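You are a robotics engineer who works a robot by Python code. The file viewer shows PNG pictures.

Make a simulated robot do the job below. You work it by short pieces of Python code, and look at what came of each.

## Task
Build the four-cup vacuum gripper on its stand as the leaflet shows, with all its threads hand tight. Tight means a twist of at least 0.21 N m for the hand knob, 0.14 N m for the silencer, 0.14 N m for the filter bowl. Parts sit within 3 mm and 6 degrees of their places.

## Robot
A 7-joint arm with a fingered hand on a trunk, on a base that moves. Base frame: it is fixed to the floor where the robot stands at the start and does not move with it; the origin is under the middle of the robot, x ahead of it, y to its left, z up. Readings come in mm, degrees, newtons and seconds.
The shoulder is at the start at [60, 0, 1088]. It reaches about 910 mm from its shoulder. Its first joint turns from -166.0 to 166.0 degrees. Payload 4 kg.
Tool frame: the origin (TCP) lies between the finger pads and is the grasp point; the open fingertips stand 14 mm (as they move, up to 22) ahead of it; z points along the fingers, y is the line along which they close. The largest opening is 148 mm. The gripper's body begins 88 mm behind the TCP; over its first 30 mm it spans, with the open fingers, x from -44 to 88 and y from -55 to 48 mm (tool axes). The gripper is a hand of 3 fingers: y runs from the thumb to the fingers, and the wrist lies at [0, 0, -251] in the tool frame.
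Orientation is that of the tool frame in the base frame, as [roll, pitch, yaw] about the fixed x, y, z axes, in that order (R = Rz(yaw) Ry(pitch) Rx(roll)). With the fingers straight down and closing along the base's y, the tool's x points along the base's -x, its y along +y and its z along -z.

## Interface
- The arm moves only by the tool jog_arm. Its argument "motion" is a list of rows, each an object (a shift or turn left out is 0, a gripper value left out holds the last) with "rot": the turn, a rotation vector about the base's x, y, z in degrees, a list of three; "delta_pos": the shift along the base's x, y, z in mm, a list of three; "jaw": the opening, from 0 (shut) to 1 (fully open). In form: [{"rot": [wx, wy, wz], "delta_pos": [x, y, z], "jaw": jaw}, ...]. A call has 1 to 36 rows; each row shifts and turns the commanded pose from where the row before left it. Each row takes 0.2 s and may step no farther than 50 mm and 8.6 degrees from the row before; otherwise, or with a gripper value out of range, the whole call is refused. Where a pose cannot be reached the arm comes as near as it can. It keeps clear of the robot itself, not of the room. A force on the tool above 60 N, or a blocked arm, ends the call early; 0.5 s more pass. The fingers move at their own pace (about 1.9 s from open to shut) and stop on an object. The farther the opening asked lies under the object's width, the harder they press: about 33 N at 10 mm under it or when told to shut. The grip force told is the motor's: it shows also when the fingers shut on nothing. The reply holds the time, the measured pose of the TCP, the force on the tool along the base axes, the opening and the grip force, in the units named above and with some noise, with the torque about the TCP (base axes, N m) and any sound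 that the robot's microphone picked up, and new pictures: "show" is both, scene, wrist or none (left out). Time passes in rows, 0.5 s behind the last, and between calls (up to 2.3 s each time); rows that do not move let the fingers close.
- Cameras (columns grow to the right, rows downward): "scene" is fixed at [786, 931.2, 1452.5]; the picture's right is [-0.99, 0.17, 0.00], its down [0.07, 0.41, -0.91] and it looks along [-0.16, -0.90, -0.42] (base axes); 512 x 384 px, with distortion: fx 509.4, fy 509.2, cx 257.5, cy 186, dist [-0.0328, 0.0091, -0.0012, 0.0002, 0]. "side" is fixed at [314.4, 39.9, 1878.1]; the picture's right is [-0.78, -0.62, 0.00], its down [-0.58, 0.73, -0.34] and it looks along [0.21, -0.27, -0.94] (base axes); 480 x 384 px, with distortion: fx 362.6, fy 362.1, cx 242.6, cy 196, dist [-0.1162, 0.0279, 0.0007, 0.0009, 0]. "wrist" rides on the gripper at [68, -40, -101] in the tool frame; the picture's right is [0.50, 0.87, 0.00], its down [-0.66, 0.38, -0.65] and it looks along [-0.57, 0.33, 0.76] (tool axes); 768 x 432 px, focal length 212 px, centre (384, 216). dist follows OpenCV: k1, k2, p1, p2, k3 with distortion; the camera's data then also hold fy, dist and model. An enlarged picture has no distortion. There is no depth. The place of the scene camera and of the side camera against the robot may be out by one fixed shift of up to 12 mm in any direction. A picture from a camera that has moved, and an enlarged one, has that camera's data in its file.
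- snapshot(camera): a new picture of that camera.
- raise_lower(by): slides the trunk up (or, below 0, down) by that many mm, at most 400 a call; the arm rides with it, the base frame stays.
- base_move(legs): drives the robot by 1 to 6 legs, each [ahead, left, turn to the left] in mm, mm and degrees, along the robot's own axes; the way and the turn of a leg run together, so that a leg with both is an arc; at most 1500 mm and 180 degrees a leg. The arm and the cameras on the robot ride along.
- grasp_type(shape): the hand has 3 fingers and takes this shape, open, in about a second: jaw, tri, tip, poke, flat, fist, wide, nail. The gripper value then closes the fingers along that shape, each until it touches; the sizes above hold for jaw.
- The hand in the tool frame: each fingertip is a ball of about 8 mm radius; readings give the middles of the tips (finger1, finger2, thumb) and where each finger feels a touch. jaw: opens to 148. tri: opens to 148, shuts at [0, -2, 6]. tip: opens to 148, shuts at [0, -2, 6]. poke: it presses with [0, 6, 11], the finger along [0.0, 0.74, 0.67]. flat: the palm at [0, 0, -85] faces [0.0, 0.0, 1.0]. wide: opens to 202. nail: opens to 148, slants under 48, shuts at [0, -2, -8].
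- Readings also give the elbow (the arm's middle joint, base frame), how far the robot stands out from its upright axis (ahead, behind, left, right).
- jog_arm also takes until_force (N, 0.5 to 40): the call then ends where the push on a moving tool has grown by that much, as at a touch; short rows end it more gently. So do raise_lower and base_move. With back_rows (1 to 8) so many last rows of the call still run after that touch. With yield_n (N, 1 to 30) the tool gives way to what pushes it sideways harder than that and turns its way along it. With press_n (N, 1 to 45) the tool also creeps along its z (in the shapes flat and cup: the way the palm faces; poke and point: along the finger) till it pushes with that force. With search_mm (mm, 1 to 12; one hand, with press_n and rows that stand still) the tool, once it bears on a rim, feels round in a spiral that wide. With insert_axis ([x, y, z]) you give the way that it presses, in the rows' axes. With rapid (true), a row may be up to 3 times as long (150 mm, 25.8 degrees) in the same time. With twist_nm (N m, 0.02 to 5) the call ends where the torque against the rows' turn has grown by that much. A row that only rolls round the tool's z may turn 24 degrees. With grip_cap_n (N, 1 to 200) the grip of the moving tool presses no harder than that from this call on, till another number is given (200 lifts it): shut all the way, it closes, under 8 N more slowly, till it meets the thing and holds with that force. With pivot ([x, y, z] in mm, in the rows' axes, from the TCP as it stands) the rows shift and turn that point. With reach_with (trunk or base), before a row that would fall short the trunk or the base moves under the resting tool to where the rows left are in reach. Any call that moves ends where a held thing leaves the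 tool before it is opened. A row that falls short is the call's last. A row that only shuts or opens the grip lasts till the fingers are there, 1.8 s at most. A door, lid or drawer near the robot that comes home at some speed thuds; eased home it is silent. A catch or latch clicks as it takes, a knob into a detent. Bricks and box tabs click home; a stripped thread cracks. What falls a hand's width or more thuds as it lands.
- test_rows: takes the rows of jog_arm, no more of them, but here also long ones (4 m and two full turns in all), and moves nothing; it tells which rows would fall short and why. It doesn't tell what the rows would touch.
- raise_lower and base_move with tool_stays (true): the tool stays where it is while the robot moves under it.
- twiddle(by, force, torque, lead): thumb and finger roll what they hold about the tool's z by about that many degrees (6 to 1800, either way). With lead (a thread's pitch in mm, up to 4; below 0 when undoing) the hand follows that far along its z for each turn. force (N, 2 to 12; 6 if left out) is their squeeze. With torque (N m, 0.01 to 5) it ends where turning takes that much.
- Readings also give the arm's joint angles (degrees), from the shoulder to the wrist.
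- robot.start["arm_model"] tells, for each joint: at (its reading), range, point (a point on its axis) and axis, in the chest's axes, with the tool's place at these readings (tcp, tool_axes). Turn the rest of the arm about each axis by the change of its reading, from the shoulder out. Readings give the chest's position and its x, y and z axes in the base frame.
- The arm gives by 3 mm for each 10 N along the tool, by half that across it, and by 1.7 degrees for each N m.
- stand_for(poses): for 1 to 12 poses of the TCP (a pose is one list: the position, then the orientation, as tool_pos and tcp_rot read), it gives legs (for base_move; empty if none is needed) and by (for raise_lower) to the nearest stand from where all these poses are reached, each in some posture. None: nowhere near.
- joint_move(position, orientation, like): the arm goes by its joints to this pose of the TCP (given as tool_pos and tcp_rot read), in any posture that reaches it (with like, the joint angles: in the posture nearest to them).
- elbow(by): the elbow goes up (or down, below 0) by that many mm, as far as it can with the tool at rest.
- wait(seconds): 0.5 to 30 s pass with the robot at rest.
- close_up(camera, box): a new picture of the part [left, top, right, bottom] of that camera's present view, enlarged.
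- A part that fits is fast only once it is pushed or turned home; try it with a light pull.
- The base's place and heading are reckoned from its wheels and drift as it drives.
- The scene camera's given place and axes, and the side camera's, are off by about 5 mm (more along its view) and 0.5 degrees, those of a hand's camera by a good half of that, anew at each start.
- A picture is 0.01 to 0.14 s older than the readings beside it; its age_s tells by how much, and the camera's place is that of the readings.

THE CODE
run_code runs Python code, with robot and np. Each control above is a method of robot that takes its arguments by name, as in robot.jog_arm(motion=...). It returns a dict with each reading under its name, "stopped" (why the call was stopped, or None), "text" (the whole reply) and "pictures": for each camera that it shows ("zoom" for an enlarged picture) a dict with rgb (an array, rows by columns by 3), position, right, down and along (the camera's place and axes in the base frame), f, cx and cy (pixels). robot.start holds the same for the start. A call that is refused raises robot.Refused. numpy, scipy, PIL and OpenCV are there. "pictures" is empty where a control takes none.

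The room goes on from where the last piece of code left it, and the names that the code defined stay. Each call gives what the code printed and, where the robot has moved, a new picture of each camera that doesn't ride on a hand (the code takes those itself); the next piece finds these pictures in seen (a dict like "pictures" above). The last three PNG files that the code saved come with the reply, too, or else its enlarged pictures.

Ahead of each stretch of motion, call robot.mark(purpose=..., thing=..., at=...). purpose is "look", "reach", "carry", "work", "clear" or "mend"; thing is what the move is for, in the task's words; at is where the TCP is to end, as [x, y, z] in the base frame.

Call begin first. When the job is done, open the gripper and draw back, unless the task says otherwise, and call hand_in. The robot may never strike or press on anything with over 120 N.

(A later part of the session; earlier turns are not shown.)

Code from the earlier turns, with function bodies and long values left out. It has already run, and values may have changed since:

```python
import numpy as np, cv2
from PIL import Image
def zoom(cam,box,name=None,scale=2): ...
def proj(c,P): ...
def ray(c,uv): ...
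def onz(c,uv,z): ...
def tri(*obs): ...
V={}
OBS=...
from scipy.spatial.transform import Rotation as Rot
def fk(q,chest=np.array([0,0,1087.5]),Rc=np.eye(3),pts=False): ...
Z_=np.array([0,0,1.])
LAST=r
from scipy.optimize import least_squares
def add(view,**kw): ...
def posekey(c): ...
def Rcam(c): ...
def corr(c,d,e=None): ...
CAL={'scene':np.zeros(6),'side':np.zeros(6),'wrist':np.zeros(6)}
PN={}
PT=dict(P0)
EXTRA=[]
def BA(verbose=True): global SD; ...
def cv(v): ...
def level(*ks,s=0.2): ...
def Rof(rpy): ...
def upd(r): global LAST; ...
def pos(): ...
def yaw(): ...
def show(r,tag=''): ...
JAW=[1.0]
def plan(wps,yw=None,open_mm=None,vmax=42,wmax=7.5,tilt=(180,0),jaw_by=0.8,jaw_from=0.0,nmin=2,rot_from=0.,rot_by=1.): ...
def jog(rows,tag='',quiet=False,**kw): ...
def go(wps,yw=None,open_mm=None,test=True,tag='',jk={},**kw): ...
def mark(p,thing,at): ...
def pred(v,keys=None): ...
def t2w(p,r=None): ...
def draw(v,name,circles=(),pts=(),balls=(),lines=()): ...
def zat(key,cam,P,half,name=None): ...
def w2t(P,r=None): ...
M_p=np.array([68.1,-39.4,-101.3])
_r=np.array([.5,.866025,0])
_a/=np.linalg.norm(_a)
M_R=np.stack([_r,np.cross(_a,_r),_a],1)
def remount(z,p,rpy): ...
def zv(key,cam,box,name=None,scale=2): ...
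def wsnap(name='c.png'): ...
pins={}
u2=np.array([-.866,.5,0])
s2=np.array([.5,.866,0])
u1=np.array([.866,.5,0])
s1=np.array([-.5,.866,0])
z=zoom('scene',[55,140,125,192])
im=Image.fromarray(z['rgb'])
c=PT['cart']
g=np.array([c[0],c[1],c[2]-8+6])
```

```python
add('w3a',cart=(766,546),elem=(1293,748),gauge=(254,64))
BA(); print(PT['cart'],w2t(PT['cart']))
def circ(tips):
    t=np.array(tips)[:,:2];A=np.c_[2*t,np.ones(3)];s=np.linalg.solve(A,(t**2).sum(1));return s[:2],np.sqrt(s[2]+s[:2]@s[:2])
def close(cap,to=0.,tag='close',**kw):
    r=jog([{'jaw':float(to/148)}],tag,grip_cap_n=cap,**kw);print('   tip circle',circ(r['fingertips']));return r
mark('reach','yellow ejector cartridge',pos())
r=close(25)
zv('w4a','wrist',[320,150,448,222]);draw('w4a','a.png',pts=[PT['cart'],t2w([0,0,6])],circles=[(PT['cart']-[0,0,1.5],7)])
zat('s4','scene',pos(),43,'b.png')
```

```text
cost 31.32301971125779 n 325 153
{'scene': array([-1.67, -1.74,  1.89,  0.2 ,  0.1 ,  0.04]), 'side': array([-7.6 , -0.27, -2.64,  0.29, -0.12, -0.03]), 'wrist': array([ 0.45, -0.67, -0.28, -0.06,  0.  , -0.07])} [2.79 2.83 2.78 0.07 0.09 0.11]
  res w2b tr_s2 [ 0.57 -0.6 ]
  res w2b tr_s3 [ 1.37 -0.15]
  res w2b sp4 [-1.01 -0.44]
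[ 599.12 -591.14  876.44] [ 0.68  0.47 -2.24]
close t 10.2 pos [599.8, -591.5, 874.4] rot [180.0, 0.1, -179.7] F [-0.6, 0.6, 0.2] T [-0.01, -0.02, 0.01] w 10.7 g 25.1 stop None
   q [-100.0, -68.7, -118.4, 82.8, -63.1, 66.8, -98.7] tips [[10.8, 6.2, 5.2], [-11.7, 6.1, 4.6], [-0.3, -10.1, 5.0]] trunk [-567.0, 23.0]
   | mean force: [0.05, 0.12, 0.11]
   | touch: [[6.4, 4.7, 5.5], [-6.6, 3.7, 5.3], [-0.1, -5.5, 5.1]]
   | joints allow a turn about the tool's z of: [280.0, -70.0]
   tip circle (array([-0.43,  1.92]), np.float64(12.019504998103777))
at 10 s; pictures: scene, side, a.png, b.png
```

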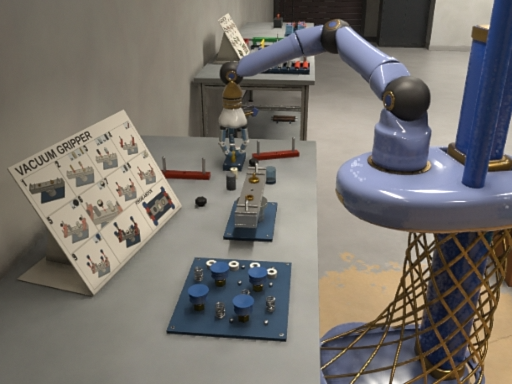

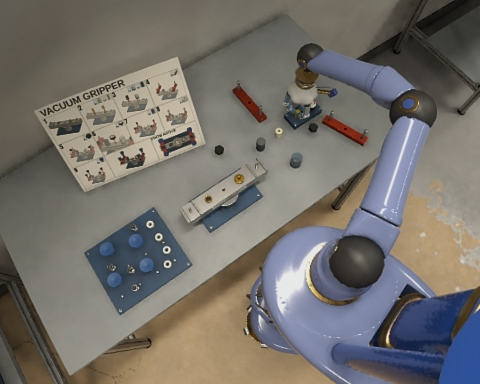

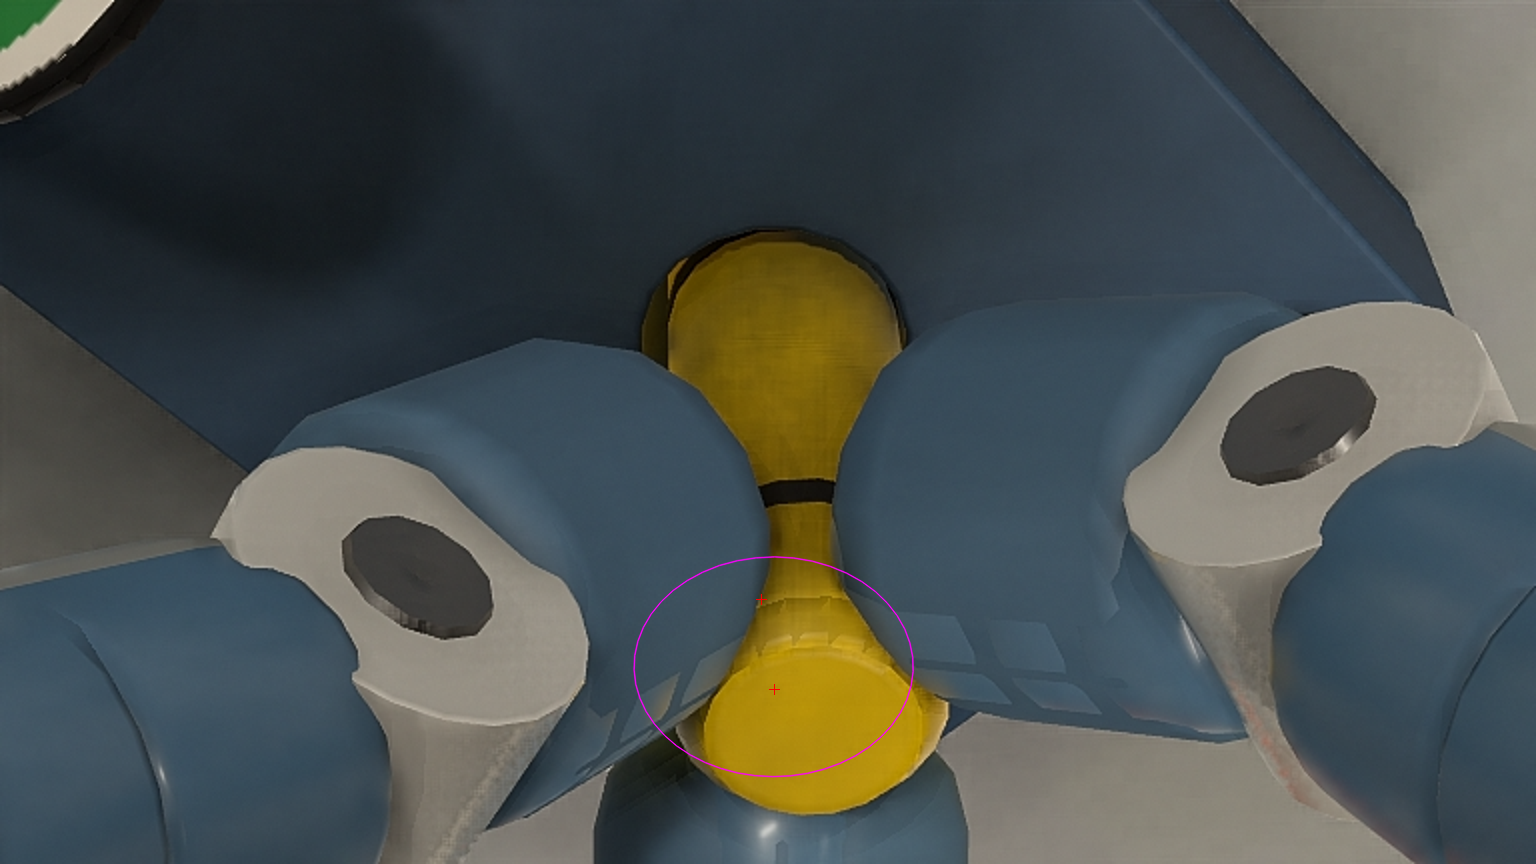

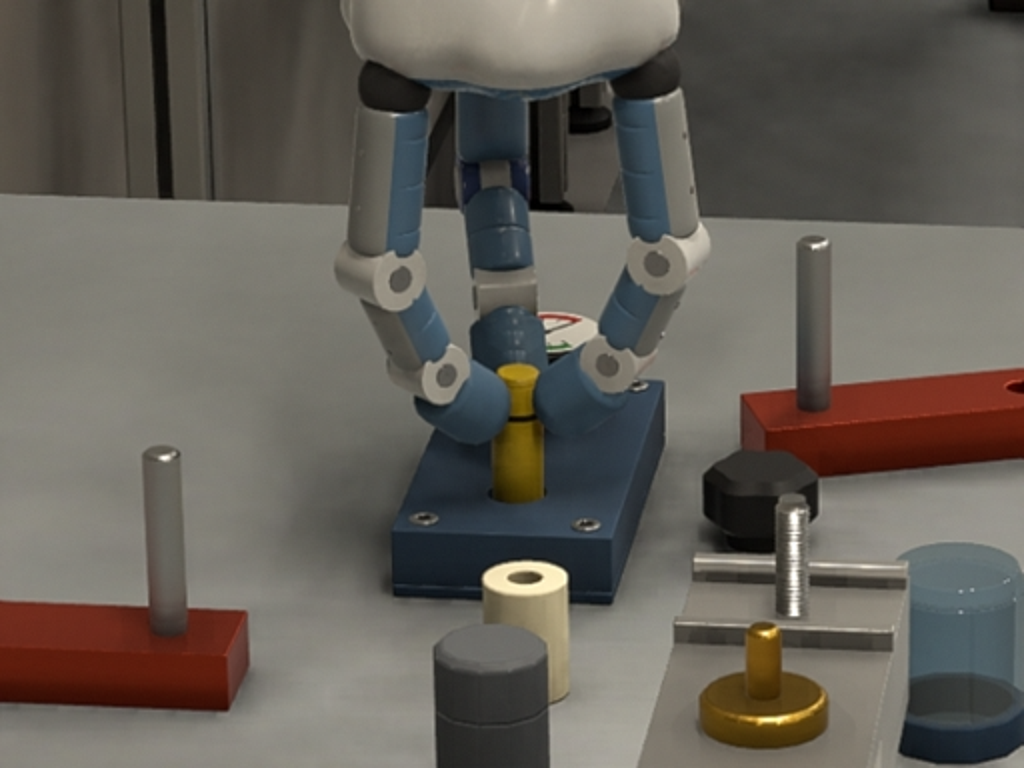

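```python
CMD={'p':np.array([600.2,-591.7,874.4]),'R':Rof([180,0.1,180.3])}
def sync(): CMD['p']=pos();CMD['R']=Rof(LAST['tcp_rot'])
def cyaw(): return CMD['R'].as_euler('xyz',degrees=True)[2]%360
def plan(wps,yw=None,open_mm=None,vmax=42,wmax=7.5,lean=(0,0),jaw_by=0.8,jaw_from=0.0,nmin=2,rot_from=0.,rot_by=1.,rad=25,ramp=3):
    p0=CMD['p'];W=np.array([p0]+[np.array(w,float) for w in wps]);Q=W
    if len(W)>2:
        for it in range(3):
            N=[Q[0]]
            for i in range(len(Q)-1):
                a,b=Q[i],Q[i+1];L=np.linalg.norm(b-a);c=min(.25,(rad/2**it)/max(L,1e-6))
                if i>0:N.append(a+(b-a)*c)
                if i<len(Q)-2:N.append(b-(b-a)*c)
            N.append(Q[-1]);Q=np.array(N)
    s=np.r_[0,np.cumsum(np.linalg.norm(np.diff(Q,axis=0),axis=1)+1e-9)];L=s[-1]
    y0=cyaw();dy=0 if yw is None else yw-y0
    R0=CMD['R'];Rz=lambda d:Rot.from_rotvec([0,0,np.radians(d)])
    if lean is None: fix=np.zeros(3)
    else:
        Rend=Rot.from_rotvec(np.radians([lean[0],lean[1],0]))*Rof([180,0,y0+dy])
        fix=(Rz(-dy)*Rend*R0.inv()).as_rotvec()
    def prof(n):
        rp=min(ramp,n/2);t=np.arange(n)+.5;v=np.minimum(1,np.minimum(t,n-t)/rp);return np.r_[0,np.cumsum(v)]/v.sum()
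    n=nmin
    while True:
        u=prof(n);ur=np.clip((u-rot_from)/(rot_by-rot_from),0,1)
        if np.diff(u).max()*L<=vmax and np.diff(ur).max()*np.hypot(dy,np.degrees(np.linalg.norm(fix)))<=wmax:break
        n+=1
    P=np.stack([np.interp(u*L,s,Q[:,i]) for i in range(3)],1)
    Rs=[Rz(dy*b)*Rot.from_rotvec(fix*b)*R0 for b in ur]
    rows=[]
    for i in range(n):
        row={'delta_pos':[float(x) for x in P[i+1]-P[i]],'rot':[float(x) for x in np.degrees((Rs[i+1]*Rs[i].inv()).as_rotvec())]}
        if open_mm is not None:
            a=np.clip((u[i+1]-jaw_from)/(jaw_by-jaw_from),0,1)
            if a>0: row['jaw']=float(JAW[0]+(open_mm/148-JAW[0])*a)
        rows.append(row)
    return rows
def jog(rows,tag='',quiet=False,**kw):
    for i in range(0,len(rows),36):
        r=upd(robot.jog_arm(motion=rows[i:i+36],**kw))
        for x in rows[i:i+36]:
            if 'jaw' in x: JAW[0]=x['jaw']
            CMD['p']=CMD['p']+np.array(x.get('delta_pos',[0,0,0]));CMD['R']=Rot.from_rotvec(np.radians(x.get('rot',[0,0,0])))*CMD['R']
        if r['stopped'] or any(k in kw for k in ('press_n','yield_n','search_mm')): sync()
        if r['stopped']: break
    if not quiet:
        show(r,tag);print('   meas-cmd',pos()-CMD['p'],np.degrees((Rof(r['tcp_rot'])*CMD['R'].inv()).as_rotvec()))
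    return r
def go(wps,yw=None,open_mm=None,test=True,tag='',jk={},**kw):
    rows=plan(wps,yw,open_mm,**kw)
    if test:
        t=robot.test_rows(motion=rows[:36])
        if 'every row is in reach' not in t['text'] or test=='only':
            print('test:',t['text']); return None
    return jog(rows,tag,**jk)
p=PT['port'];h=np.array([p[0],p[1],985.])
mark('carry','yellow ejector cartridge',h)
c0=CMD['p'].copy()
r=go([c0+[0,0,28]],None,vmax=12,lean=None)
r=go([c0+[0,0,95],[605,-400,1012],[p[0],p[1]-25,1008],h],140,rot_from=.12,rot_by=.9)
wsnap('c.png')
zv('w5a','wrist',[300,110,468,230],'a.png')
zat('s5','scene',pos()-[0,0,35],43,'b.png')
```

```text
t 11.3 pos [598.9, -592.4, 902.4] rot [180.0, 0.1, -179.7] F [-0.7, -0.8, -0.7] T [-0.01, 0.0, 0.02] w 10.7 g 24.7 stop None
   q [-99.3, -66.4, -116.4, 82.7, -61.4, 69.3, -99.4] tips [[10.8, 6.2, 5.2], [-11.7, 6.1, 4.6], [-0.3, -10.1, 5.0]] trunk [-567.0, 23.0]
   | touch: [[5.9, 3.9, 4.9], [-6.4, 4.8, 4.3], [0.4, -4.6, 4.5]]
   | joints allow a turn about the tool's z of: [280.0, -70.0]
   meas-cmd [-1.3 -0.7  0. ] [-0. -0.  0.]
 t 14.9 pos [613.4, -165.8, 985.2] rot [-179.9, 0.0, 140.1] F [-0.1, 0.1, -0.1] T [-0.03, -0.02, 0.0] w 10.7 g 24.7 stop None
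   q [-133.1, -36.7, -112.4, 116.1, -41.8, 56.1, -8.0] tips [[10.8, 6.2, 5.2], [-11.7, 6.1, 4.6], [0.4, -9.2, 3.5]] trunk [-567.0, 23.0]
   | touch: [[6.0, 4.2, 5.3], [-6.8, 4.7, 5.1], [0.1, -5.1, 5.4]]
   | joints allow a turn about the tool's z of: [200.0, -180.0]
   meas-cmd [-0.75  0.45  0.2 ] [-0.08  0.06  0.1 ]
at 15 s; pictures: scene, side, c.png, a.png, b.png
```

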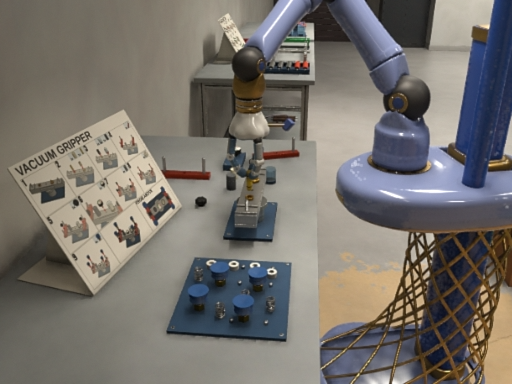

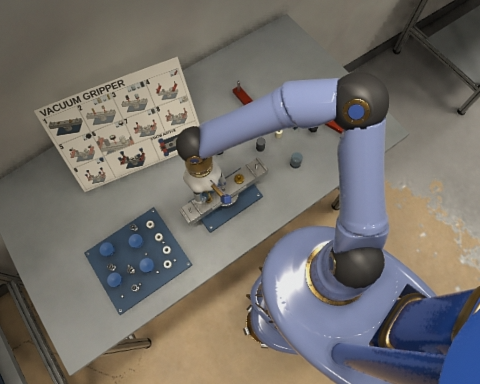

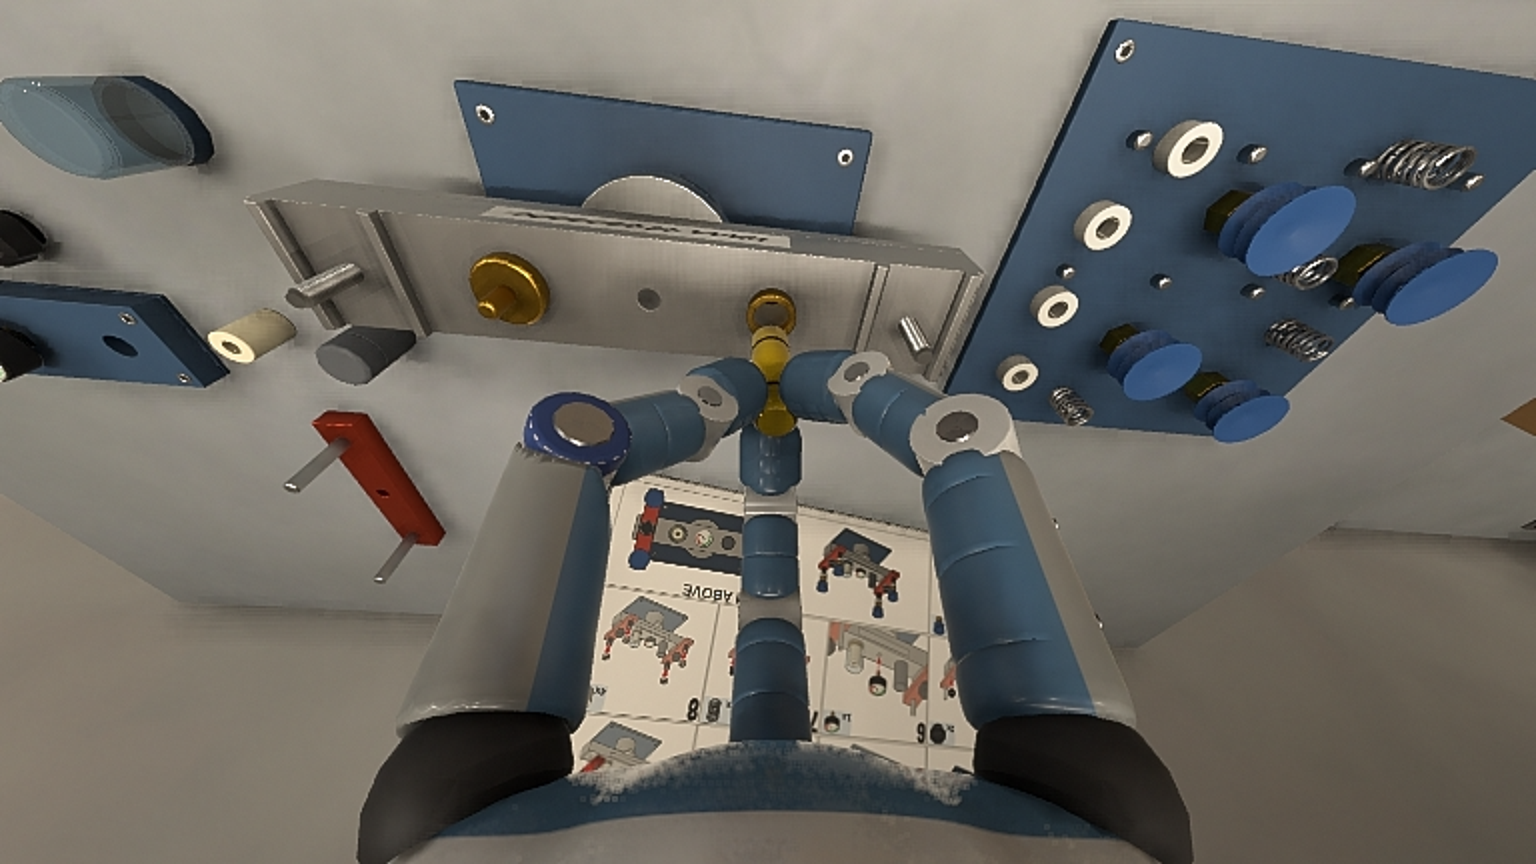

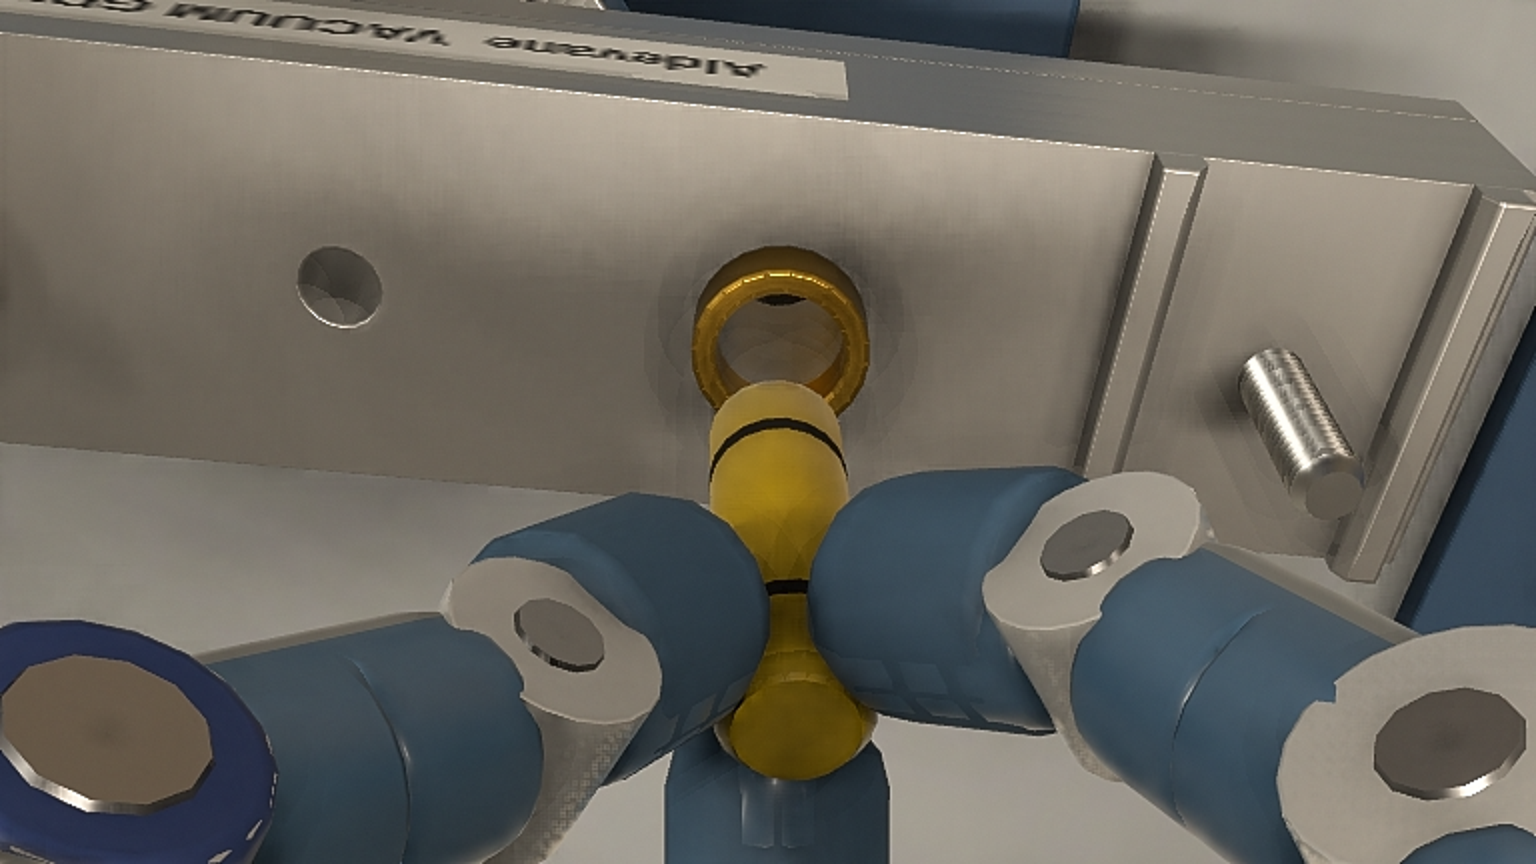

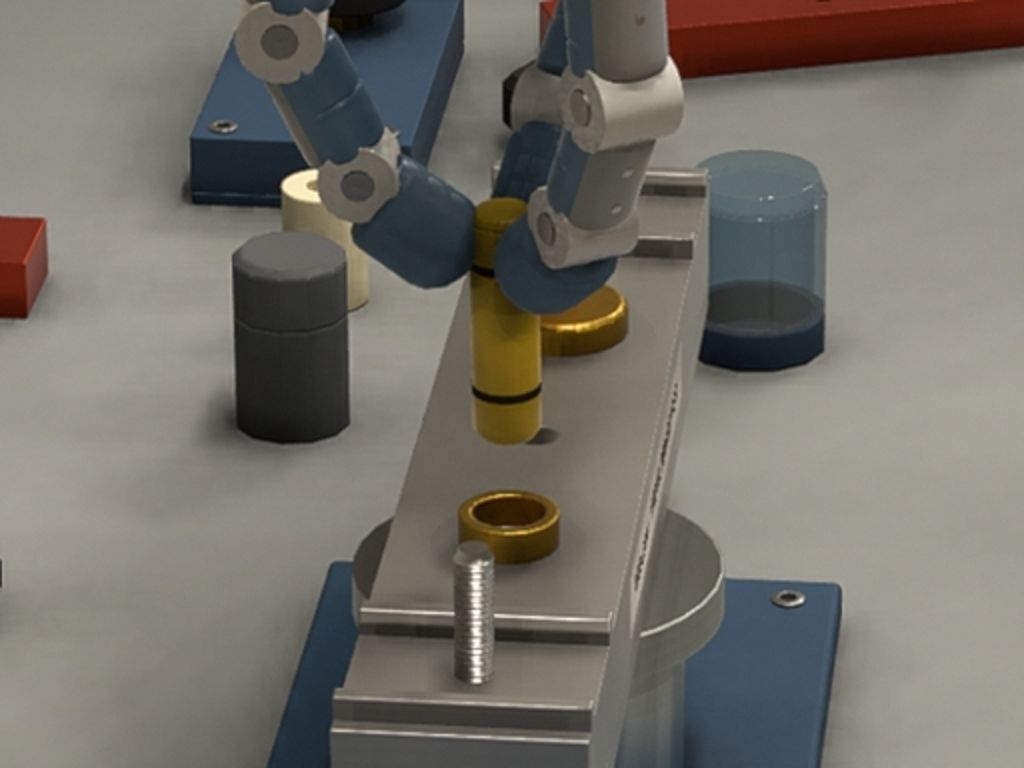

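```python
zv('w5b','wrist',[40,30,300,200],'a.png');zv('w5c','wrist',[410,10,690,225],'b.png');zv('w5d','wrist',[120,190,400,310],'c.png')
for v in ('w5a','w5b','w5c','w5d'): pred(v)
```

```text
w5a studL [1312.  494.]
w5a port [763. 359.]
w5a ghole [327. 294.]
w5a knobA [ 72. 787.]
w5a tr_s1 [1427.  670.]
w5b studR [653. 610.]
w5b spig [1132.  638.]
w5b st_scr1 [1129.  143.]
w5b cart [ 36. 801.]
w5b elem [486. 732.]
w5b blk_s1 [366. 810.]
w5b blk_s2 [222. 659.]
w5b sil [770. 781.]
w5b bowl [ 20. 182.]
w5c studL [405. 677.]
w5c port [ 98. 602.]
w5c st_scr2 [249. 280.]
w5c tr_s1 [469. 776.]
w5c tr_s2 [810.  67.]
w5c tr_s3 [1039.  824.]
w5c sp1 [602. 719.]
w5c sp2 [677. 585.]
w5c sp3 [775. 421.]
w5c sp4 [951. 264.]
w5c cup1 [883. 711.]
w5c cup2 [1156.  432.]
w5c cup3 [1062.  805.]
w5c cup4 [1439.  544.]
w5c spr1 [721. 797.]
w5c spr2 [1195.  511.]
w5c spr3 [1194.  663.]
w5c spr4 [1454.  301.]
w5d sil [276.  68.]
w5d knobA [918. 263.]
w5d b1p1 [375. 656.]
w5d b1p2 [134. 404.]
w5d b1h [385. 415.]
at 15 s; pictures: a.png, b.png, c.png
```

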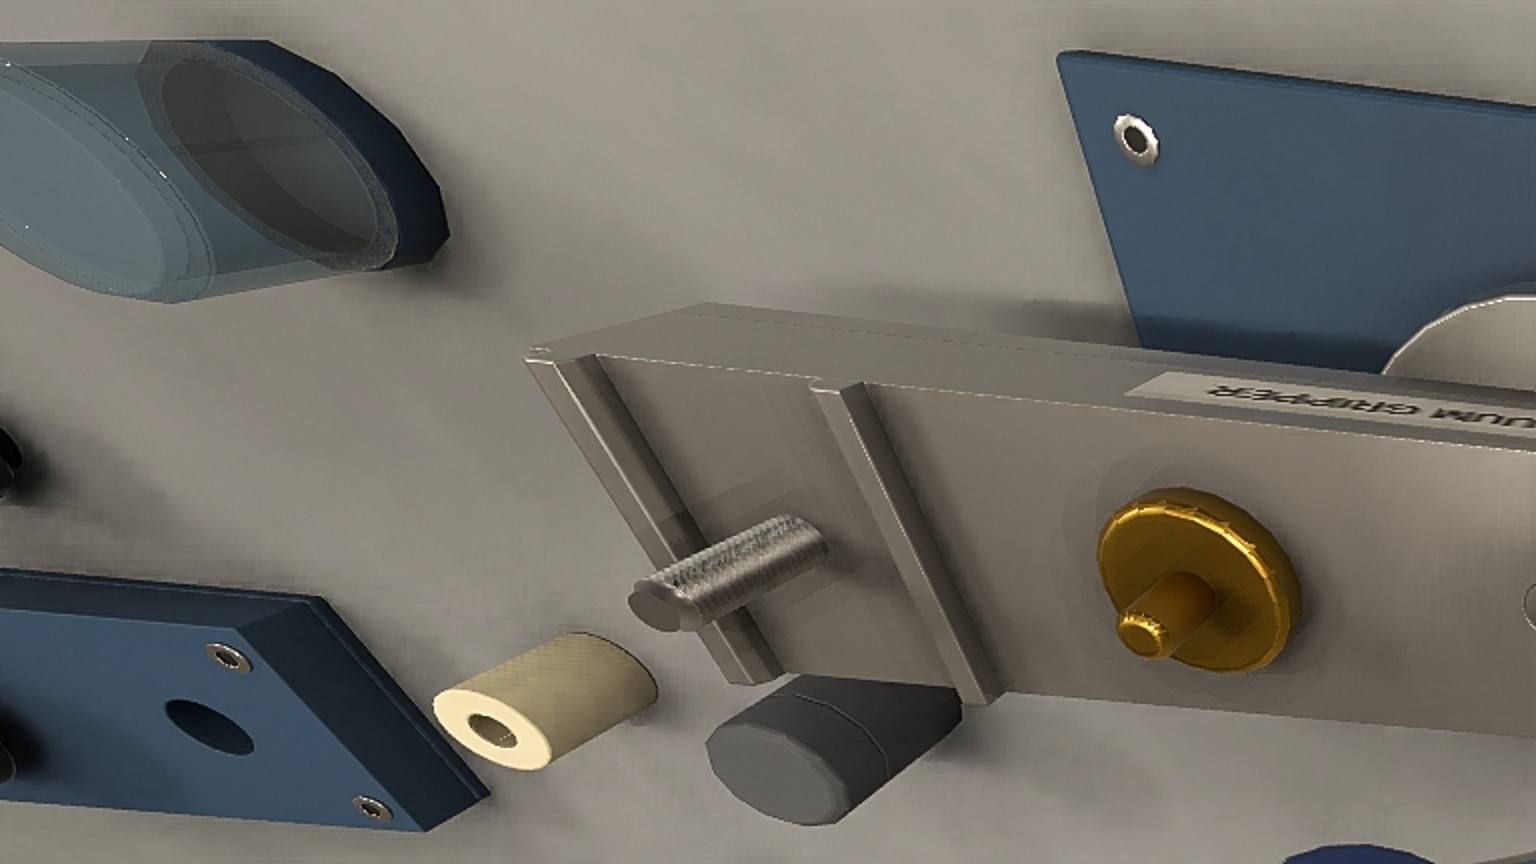

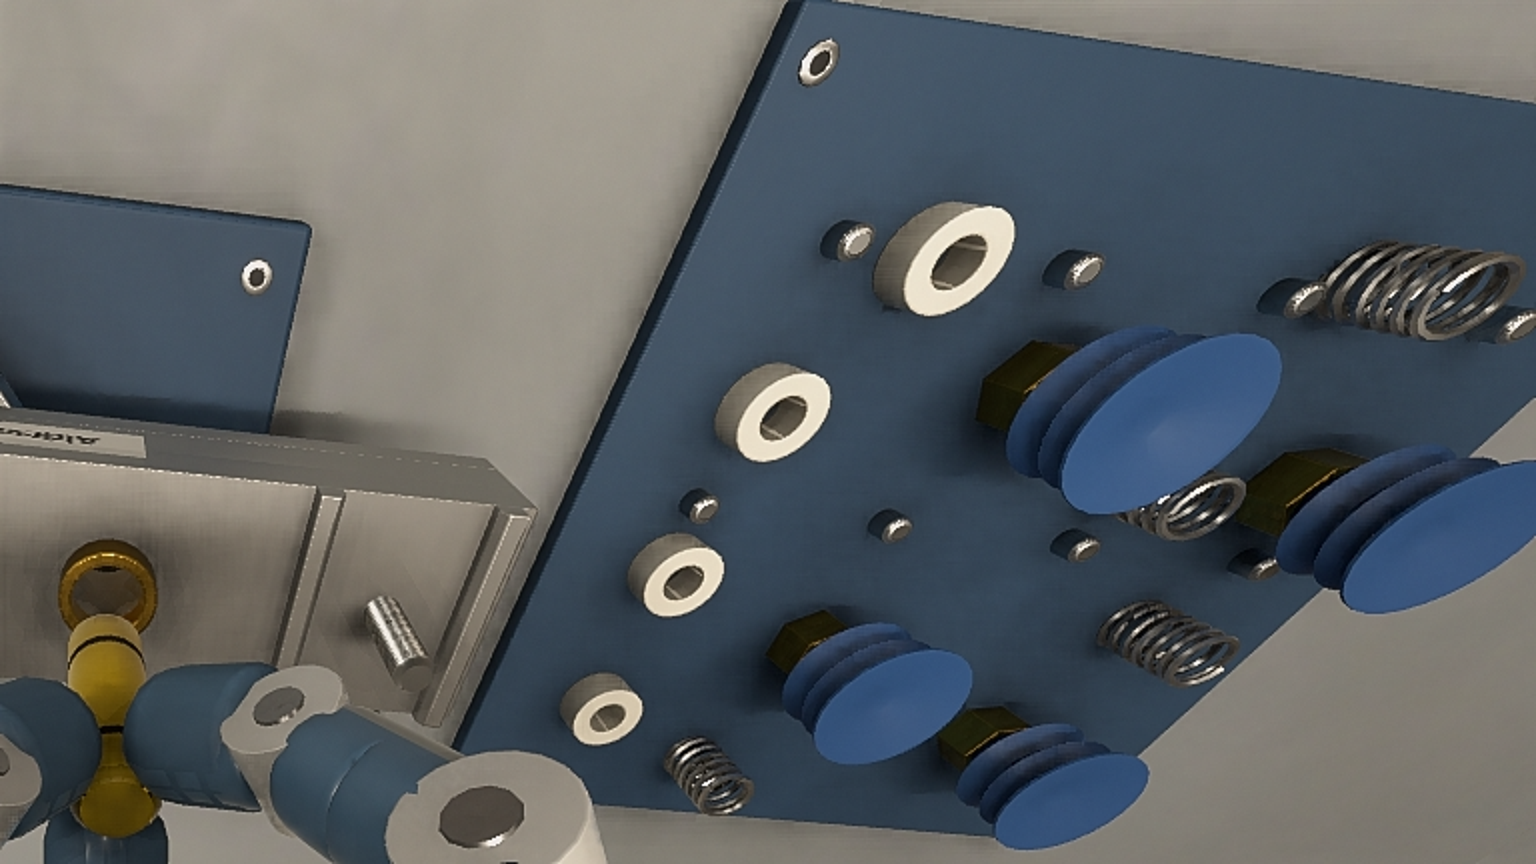

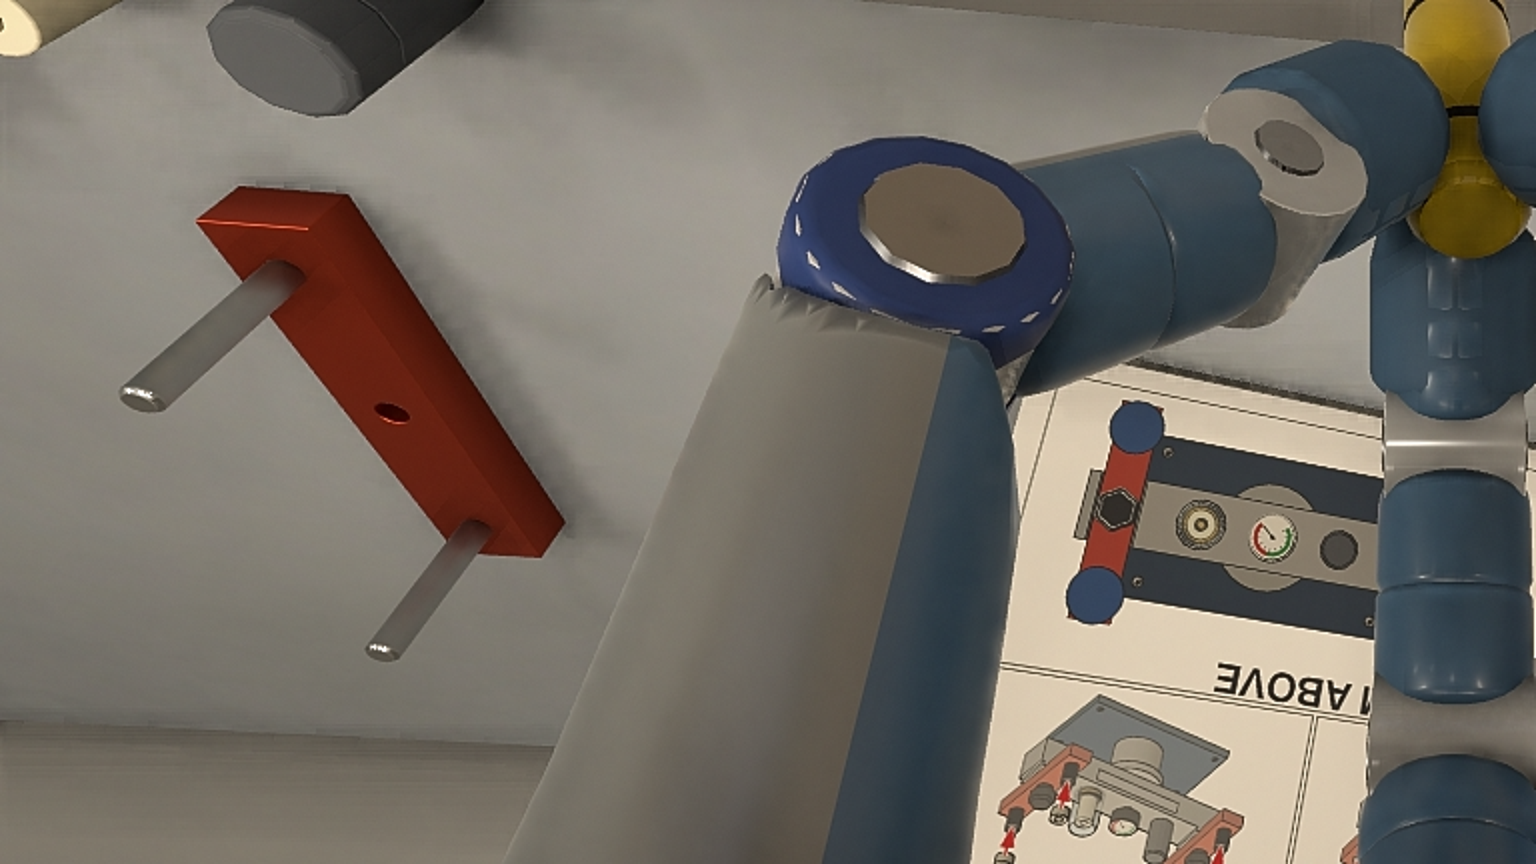

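```python
add('w5a',studL=(1330,496),port=(782,352),ghole=(340,287))
add('w5b',studR=(655,611),spig=(1138,637),st_scr1=(1135,140),elem=(492,731),blk_s1=(370,809),blk_s2=(227,657),sil=(776,780))
add('w5c',st_scr2=(257,277),tr_s2=(820,62),sp1=(608,717),sp2=(684,583),sp3=(785,417),sp4=(959,262),cup1=(894,707),cup2=(1173,425),cup3=(1071,802))
add('w5d',b1p1=(381,655),b1p2=(141,403),b1h=(392,413))
OBS['tr_s3']=[o for o in OBS['tr_s3'] if o[0]!='w2b']
BA()
for k in ('cart','port','studL','studR','ghole','spig','elem','sil'): print(k,PT[k],SD[k])
def fitcirc(obs,c0,r0,nrm=(0,0,1),free_r=True,fix_z=False):
    nrm=np.array(nrm,float);nrm/=np.linalg.norm(nrm);e1=np.cross(nrm,[0,1,0]);e1/=np.linalg.norm(e1);e2=np.cross(nrm,e1)
    a=np.linspace(0,2*np.pi,721);U=np.outer(np.cos(a),e1)+np.outer(np.sin(a),e2)
    def f(x):
        r=[]
        for v,pts in obs.items():
            c=cv(v);uv=proj(c,x[:3]+x[3]*U);sc=np.linalg.norm(x[:3]-c['position'])/c['f']
            for p in pts:
                i=np.argmin(((uv[:-1]-p)**2).sum(1));t=uv[i+1]-uv[i];t/=np.linalg.norm(t);d=np.array(p)-uv[i];r.append((t[0]*d[1]-t[1]*d[0])*sc)
        r.append((x[3]-r0)*(0.02 if free_r else 10));r.append((x[2]-c0[2])*(10 if fix_z else 0.002))
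        return np.array(r)
    s=least_squares(f,np.r_[c0,r0],diff_step=None,x_scale=1.);return s.x[:3],s.x[3],np.sqrt(np.mean(s.fun**2))
top,res=tri((cv('w5a'),(797,729)),(cv('s5'),(501,210)));print('top',top,res,w2t(top))
c_,r_,e=fitcirc({'w5a':[(778,424),(745,432),(812,432),(722,452),(837,452),(711,478),(846,476)],'s5':[(472,391),(488,399),(507,401),(526,398),(542,389)]},top-[0,0,42],6.9)
print('ring',c_,r_,e,w2t(c_)); ax=(top-c_)/np.linalg.norm(top-c_);print('axis',ax,np.degrees(np.arccos(ax[2])))
b_,rb,e=fitcirc({'w5a':[(778,381),(750,386),(808,388),(728,402),(828,406)],'s5':[(474,430),(488,440),(508,443),(528,439),(541,428)]},top-[0,0,49],6.5);print('bottom',b_,rb,e)
p_,rp,e=fitcirc({'w5a':[(780,290),(720,345),(843,345),(738,307),(824,307),(735,383),(832,383)],'s5':[(472,510),(546,510),(509,496),(509,526)]},PT['port'],7.5);print('port',p_,rp,e)
draw('w5a','a.png',circles=[(c_,r_),(p_,rp),(b_,rb)],pts=[top]);draw('s5','b.png',circles=[(c_,r_),(p_,rp),(b_,rb)],pts=[top])
```

```text
cost 45.903560416622085 n 373 159
{'scene': array([-4.51, -1.65, -0.89,  0.16,  0.16,  0.03]), 'side': array([-10.06,  -1.59,  -3.66,   0.21,  -0.13,   0.01]), 'wrist': array([ 1.  ,  0.7 ,  1.22, -0.11, -0.03, -0.01])} [1.32 2.05 2.25 0.06 0.08 0.09]
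  res w1c studL [-0.59  0.84]
  res w2b ghole [ 0.83 -0.63]
  res w2b tr_s2 [ 0.7  -0.65]
  res w2b sp4 [-1.55 -0.68]
  res c_far knobB [-0.08 -0.83]
cart [ 600.76 -589.57  876.21] [1.08 1.08 2.89]
port [ 616.14 -164.2   921.96] [1.05 1.24 2.87]
studL [ 632.77 -106.79  941.82] [1.09 1.27 2.86]
studR [ 570.64 -327.61  941.87] [1.02 1.18 2.85]
ghole [ 602.65 -214.14  914.85] [1.03 1.21 2.87]
spig [ 587.46 -267.22  937.19] [1.02 1.19 2.86]
elem [ 610.3  -501.13  854.74] [1.02 1.1  2.88]
sil [ 628.65 -427.31  868.24] [0.98 1.09 2.89]
top [ 617.53 -163.33  988.42] [np.float64(0.05615654736040017), np.float64(0.05615654736068653)] [-1.58  4.54 -3.23]
ring [ 618.07 -164.67  945.67] 6.611646418473102 1.1922709925509511 [-2.86  3.93 39.53]
axis [-0.01  0.03  1.  ] 1.9401465780513496
bottom [ 616.61 -164.72  940.05] 6.50985539147991 0.18801060785616516
port [ 615.97 -164.02  921.77] 7.220722360602015 0.22861328364801414
at 15 s; pictures: a.png, b.png
```

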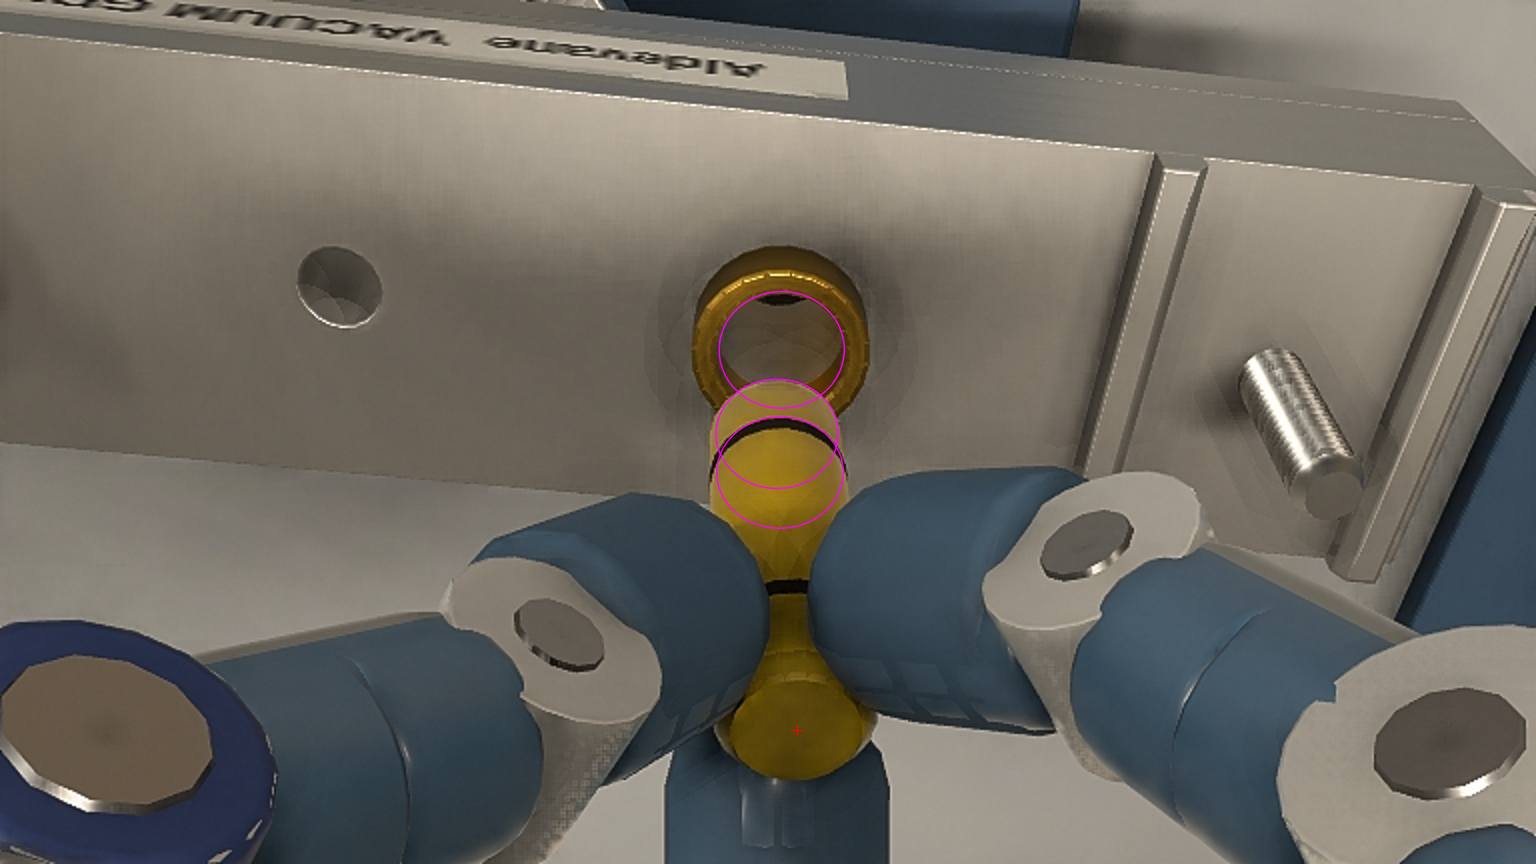

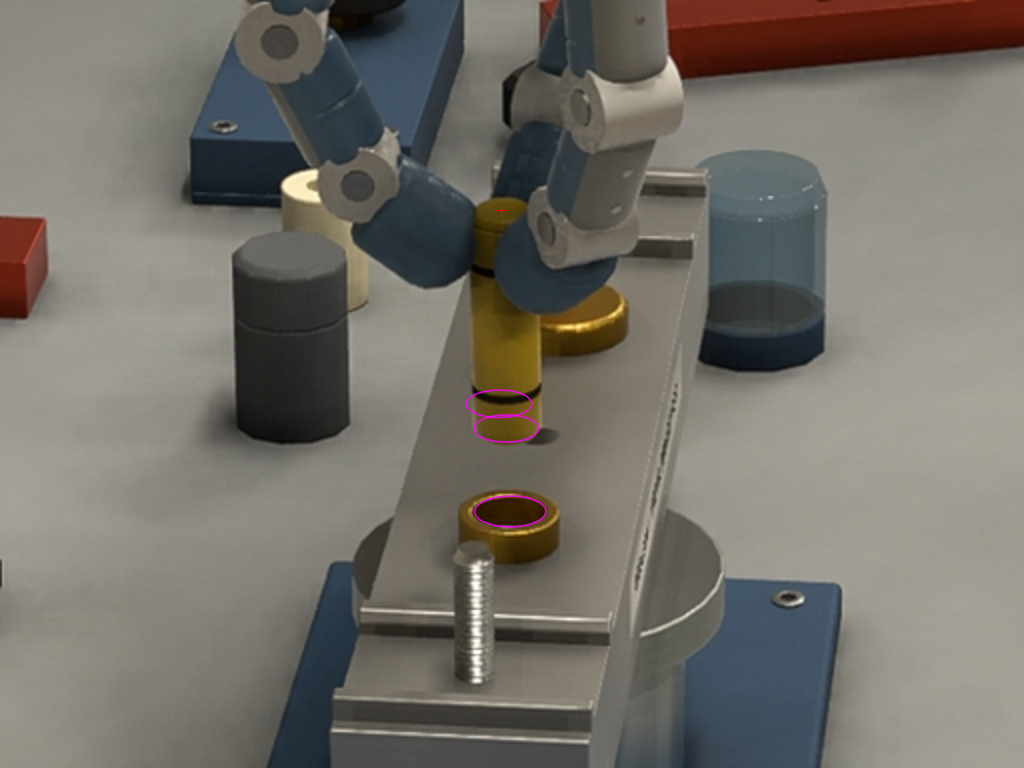

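```python
R2=dict(tool_pos=V['w2a']['tool'][0],tcp_rot=V['w2a']['tool'][1]);R5=dict(tool_pos=V['w5a']['tool'][0],tcp_rot=V['w5a']['tool'][1])
def handcons(p,cal):
    r=[];c=corr(V['w2e'],cal['wrist'])
    for uv,d in (((768,720),135),((768,372),148)):
        rr=ray(c,uv);r.append((w2t(c['position']+rr*d,R2)@s2+.1)/.35)
    cs,cd=corr(V['s2'],cal['scene']),corr(V['d2'],cal['side'])
    q={nm:w2t(tri((cs,a),(cd,b))[0],R2) for nm,a,b in [('f2P',(348,181),(283,231)),('f2D',(381,295),(307,310)),('f1P',(695,164),(572,413)),('f1D',(661,281),(537,457))]}
    r+=[(q['f2P']@s2-9.4)/1,(q['f2D']@s2-8.8)/1,(q['f1P']@s1-9.4)/1,(q['f1D']@s1-8.8)/1,(q['f2P']@u2-q['f1P']@u1-.5)/1.2,(q['f2D']@u2-q['f1D']@u1-.5)/1.2]
    t=w2t(tri((corr(V['w5a'],cal['wrist']),(797,729)),(corr(V['s5'],cal['scene']),(501,210)))[0],R5)
    r+=[(t[0]+.3)/.7,(t[1]-2.6)/.7]
    return np.array(r)
EXTRA.append(handcons);BA();print(handcons(PT,CAL))
top,res=tri((cv('w5a'),(797,729)),(cv('s5'),(501,210)));print('top',top,w2t(top))
b_,rb,e=fitcirc({'w5a':[(778,381),(750,386),(808,388),(728,402),(828,406)],'s5':[(474,430),(488,440),(508,443),(528,439),(541,428)]},top-[.9,1.4,48.4],6.5);print('bottom',b_,rb,e)
p_,rp,e=fitcirc({'w5a':[(780,290),(720,345),(843,345),(738,307),(824,307),(735,383),(832,383)],'s5':[(472,510),(546,510),(509,496),(509,526)]},PT['port'],7.5);print('port',p_,rp,e,PT['port'])
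def aim(point,axis,target,dyaw=0):
    """TCP place, yaw and lean that put the held point on target with its axis upright"""
    axis=np.array(axis,float)/np.linalg.norm(axis);dR=Rot.from_rotvec([0,0,np.radians(dyaw)])*Rot.from_rotvec(np.cross(axis,Z_))
    Rn=dR*Rof(LAST['tcp_rot']);y=Rn.as_euler('xyz',degrees=True)[2];y=cyaw()+((y-cyaw()+180)%360-180)
    ln=np.degrees((Rn*Rof([180,0,y]).inv()).as_rotvec())[:2]
    return np.array(target)-dR.apply(np.array(point)-pos()),y,tuple(ln)
held_b=w2t(b_);held_t=w2t(top)
tp,y,ln=aim(b_,top-b_,p_+[0,0,3]);print(tp,y,ln)
mark('carry','yellow ejector cartridge',tp)
r=go([tp],y,lean=ln,vmax=8)
print('bottom now',t2w(held_b),'port',p_)
zv('w6a','wrist',[320,140,448,222]);draw('w6a','a.png',circles=[(p_,rp),(t2w(held_b),rb)]);zat('s6','scene',p_+[0,0,15],43);draw('s6','b.png',circles=[(p_,rp),(t2w(held_b),rb)])
```

```text
cost 51.87109419924083 n 383 159
{'scene': array([-0.39, -1.8 , -0.28,  0.18,  0.06, -0.01]), 'side': array([-6.68, -0.94, -4.54,  0.23, -0.16, -0.09]), 'wrist': array([-0.61, -1.09, -0.31, -0.1 ,  0.04, -0.09])} [0.3  1.89 2.14 0.06 0.06 0.07]
  res w1c studL [-0.45  0.87]
  res w2b ghole [ 0.83 -0.65]
  res w2b tr_s2 [ 0.59 -0.66]
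  res w2b sp4 [-1.63 -0.67]
  res c_far knobB [-0.12 -0.8 ]
[ 0.45  0.7   0.47 -0.01 -0.24 -0.32  1.28  1.4  -0.23 -0.43]
top [ 615.29 -164.77  988.19] [-0.79  1.99 -2.99]
bottom [ 614.37 -166.18  939.77] 6.518677081050886 0.1857635984881158
port [ 613.73 -165.5   921.46] 7.230128704486701 0.23055232399958941 [ 613.91 -165.7   921.64]
[ 611.9  -166.44  969.87] 140.1040844140789 (np.float64(1.590876616849897), np.float64(-1.0212455016272382))
 t 15.8 pos [611.7, -166.6, 968.6] rot [178.0, -0.1, 140.1] F [0.5, -0.2, 0.1] T [-0.05, 0.01, 0.01] w 10.7 g 25.1 stop None
   q [-132.2, -37.7, -113.3, 118.4, -43.6, 52.0, -7.2] tips [[9.3, 6.3, 4.2], [-11.7, 6.1, 4.6], [0.4, -9.2, 3.5]] trunk [-567.0, 23.0]
   | touch: [[6.1, 4.0, 5.2], [-7.7, 4.5, 4.9], [0.0, -4.7, 4.0]]
   | joints allow a turn about the tool's z of: [200.0, -180.0]
   meas-cmd [-0.2  -0.16 -1.27] [ 0.01 -0.18 -0.01]
bottom now [ 613.68 -165.66  923.21] port [ 613.73 -165.5   921.46]
at 16 s; pictures: scene, side, a.png, b.png
```

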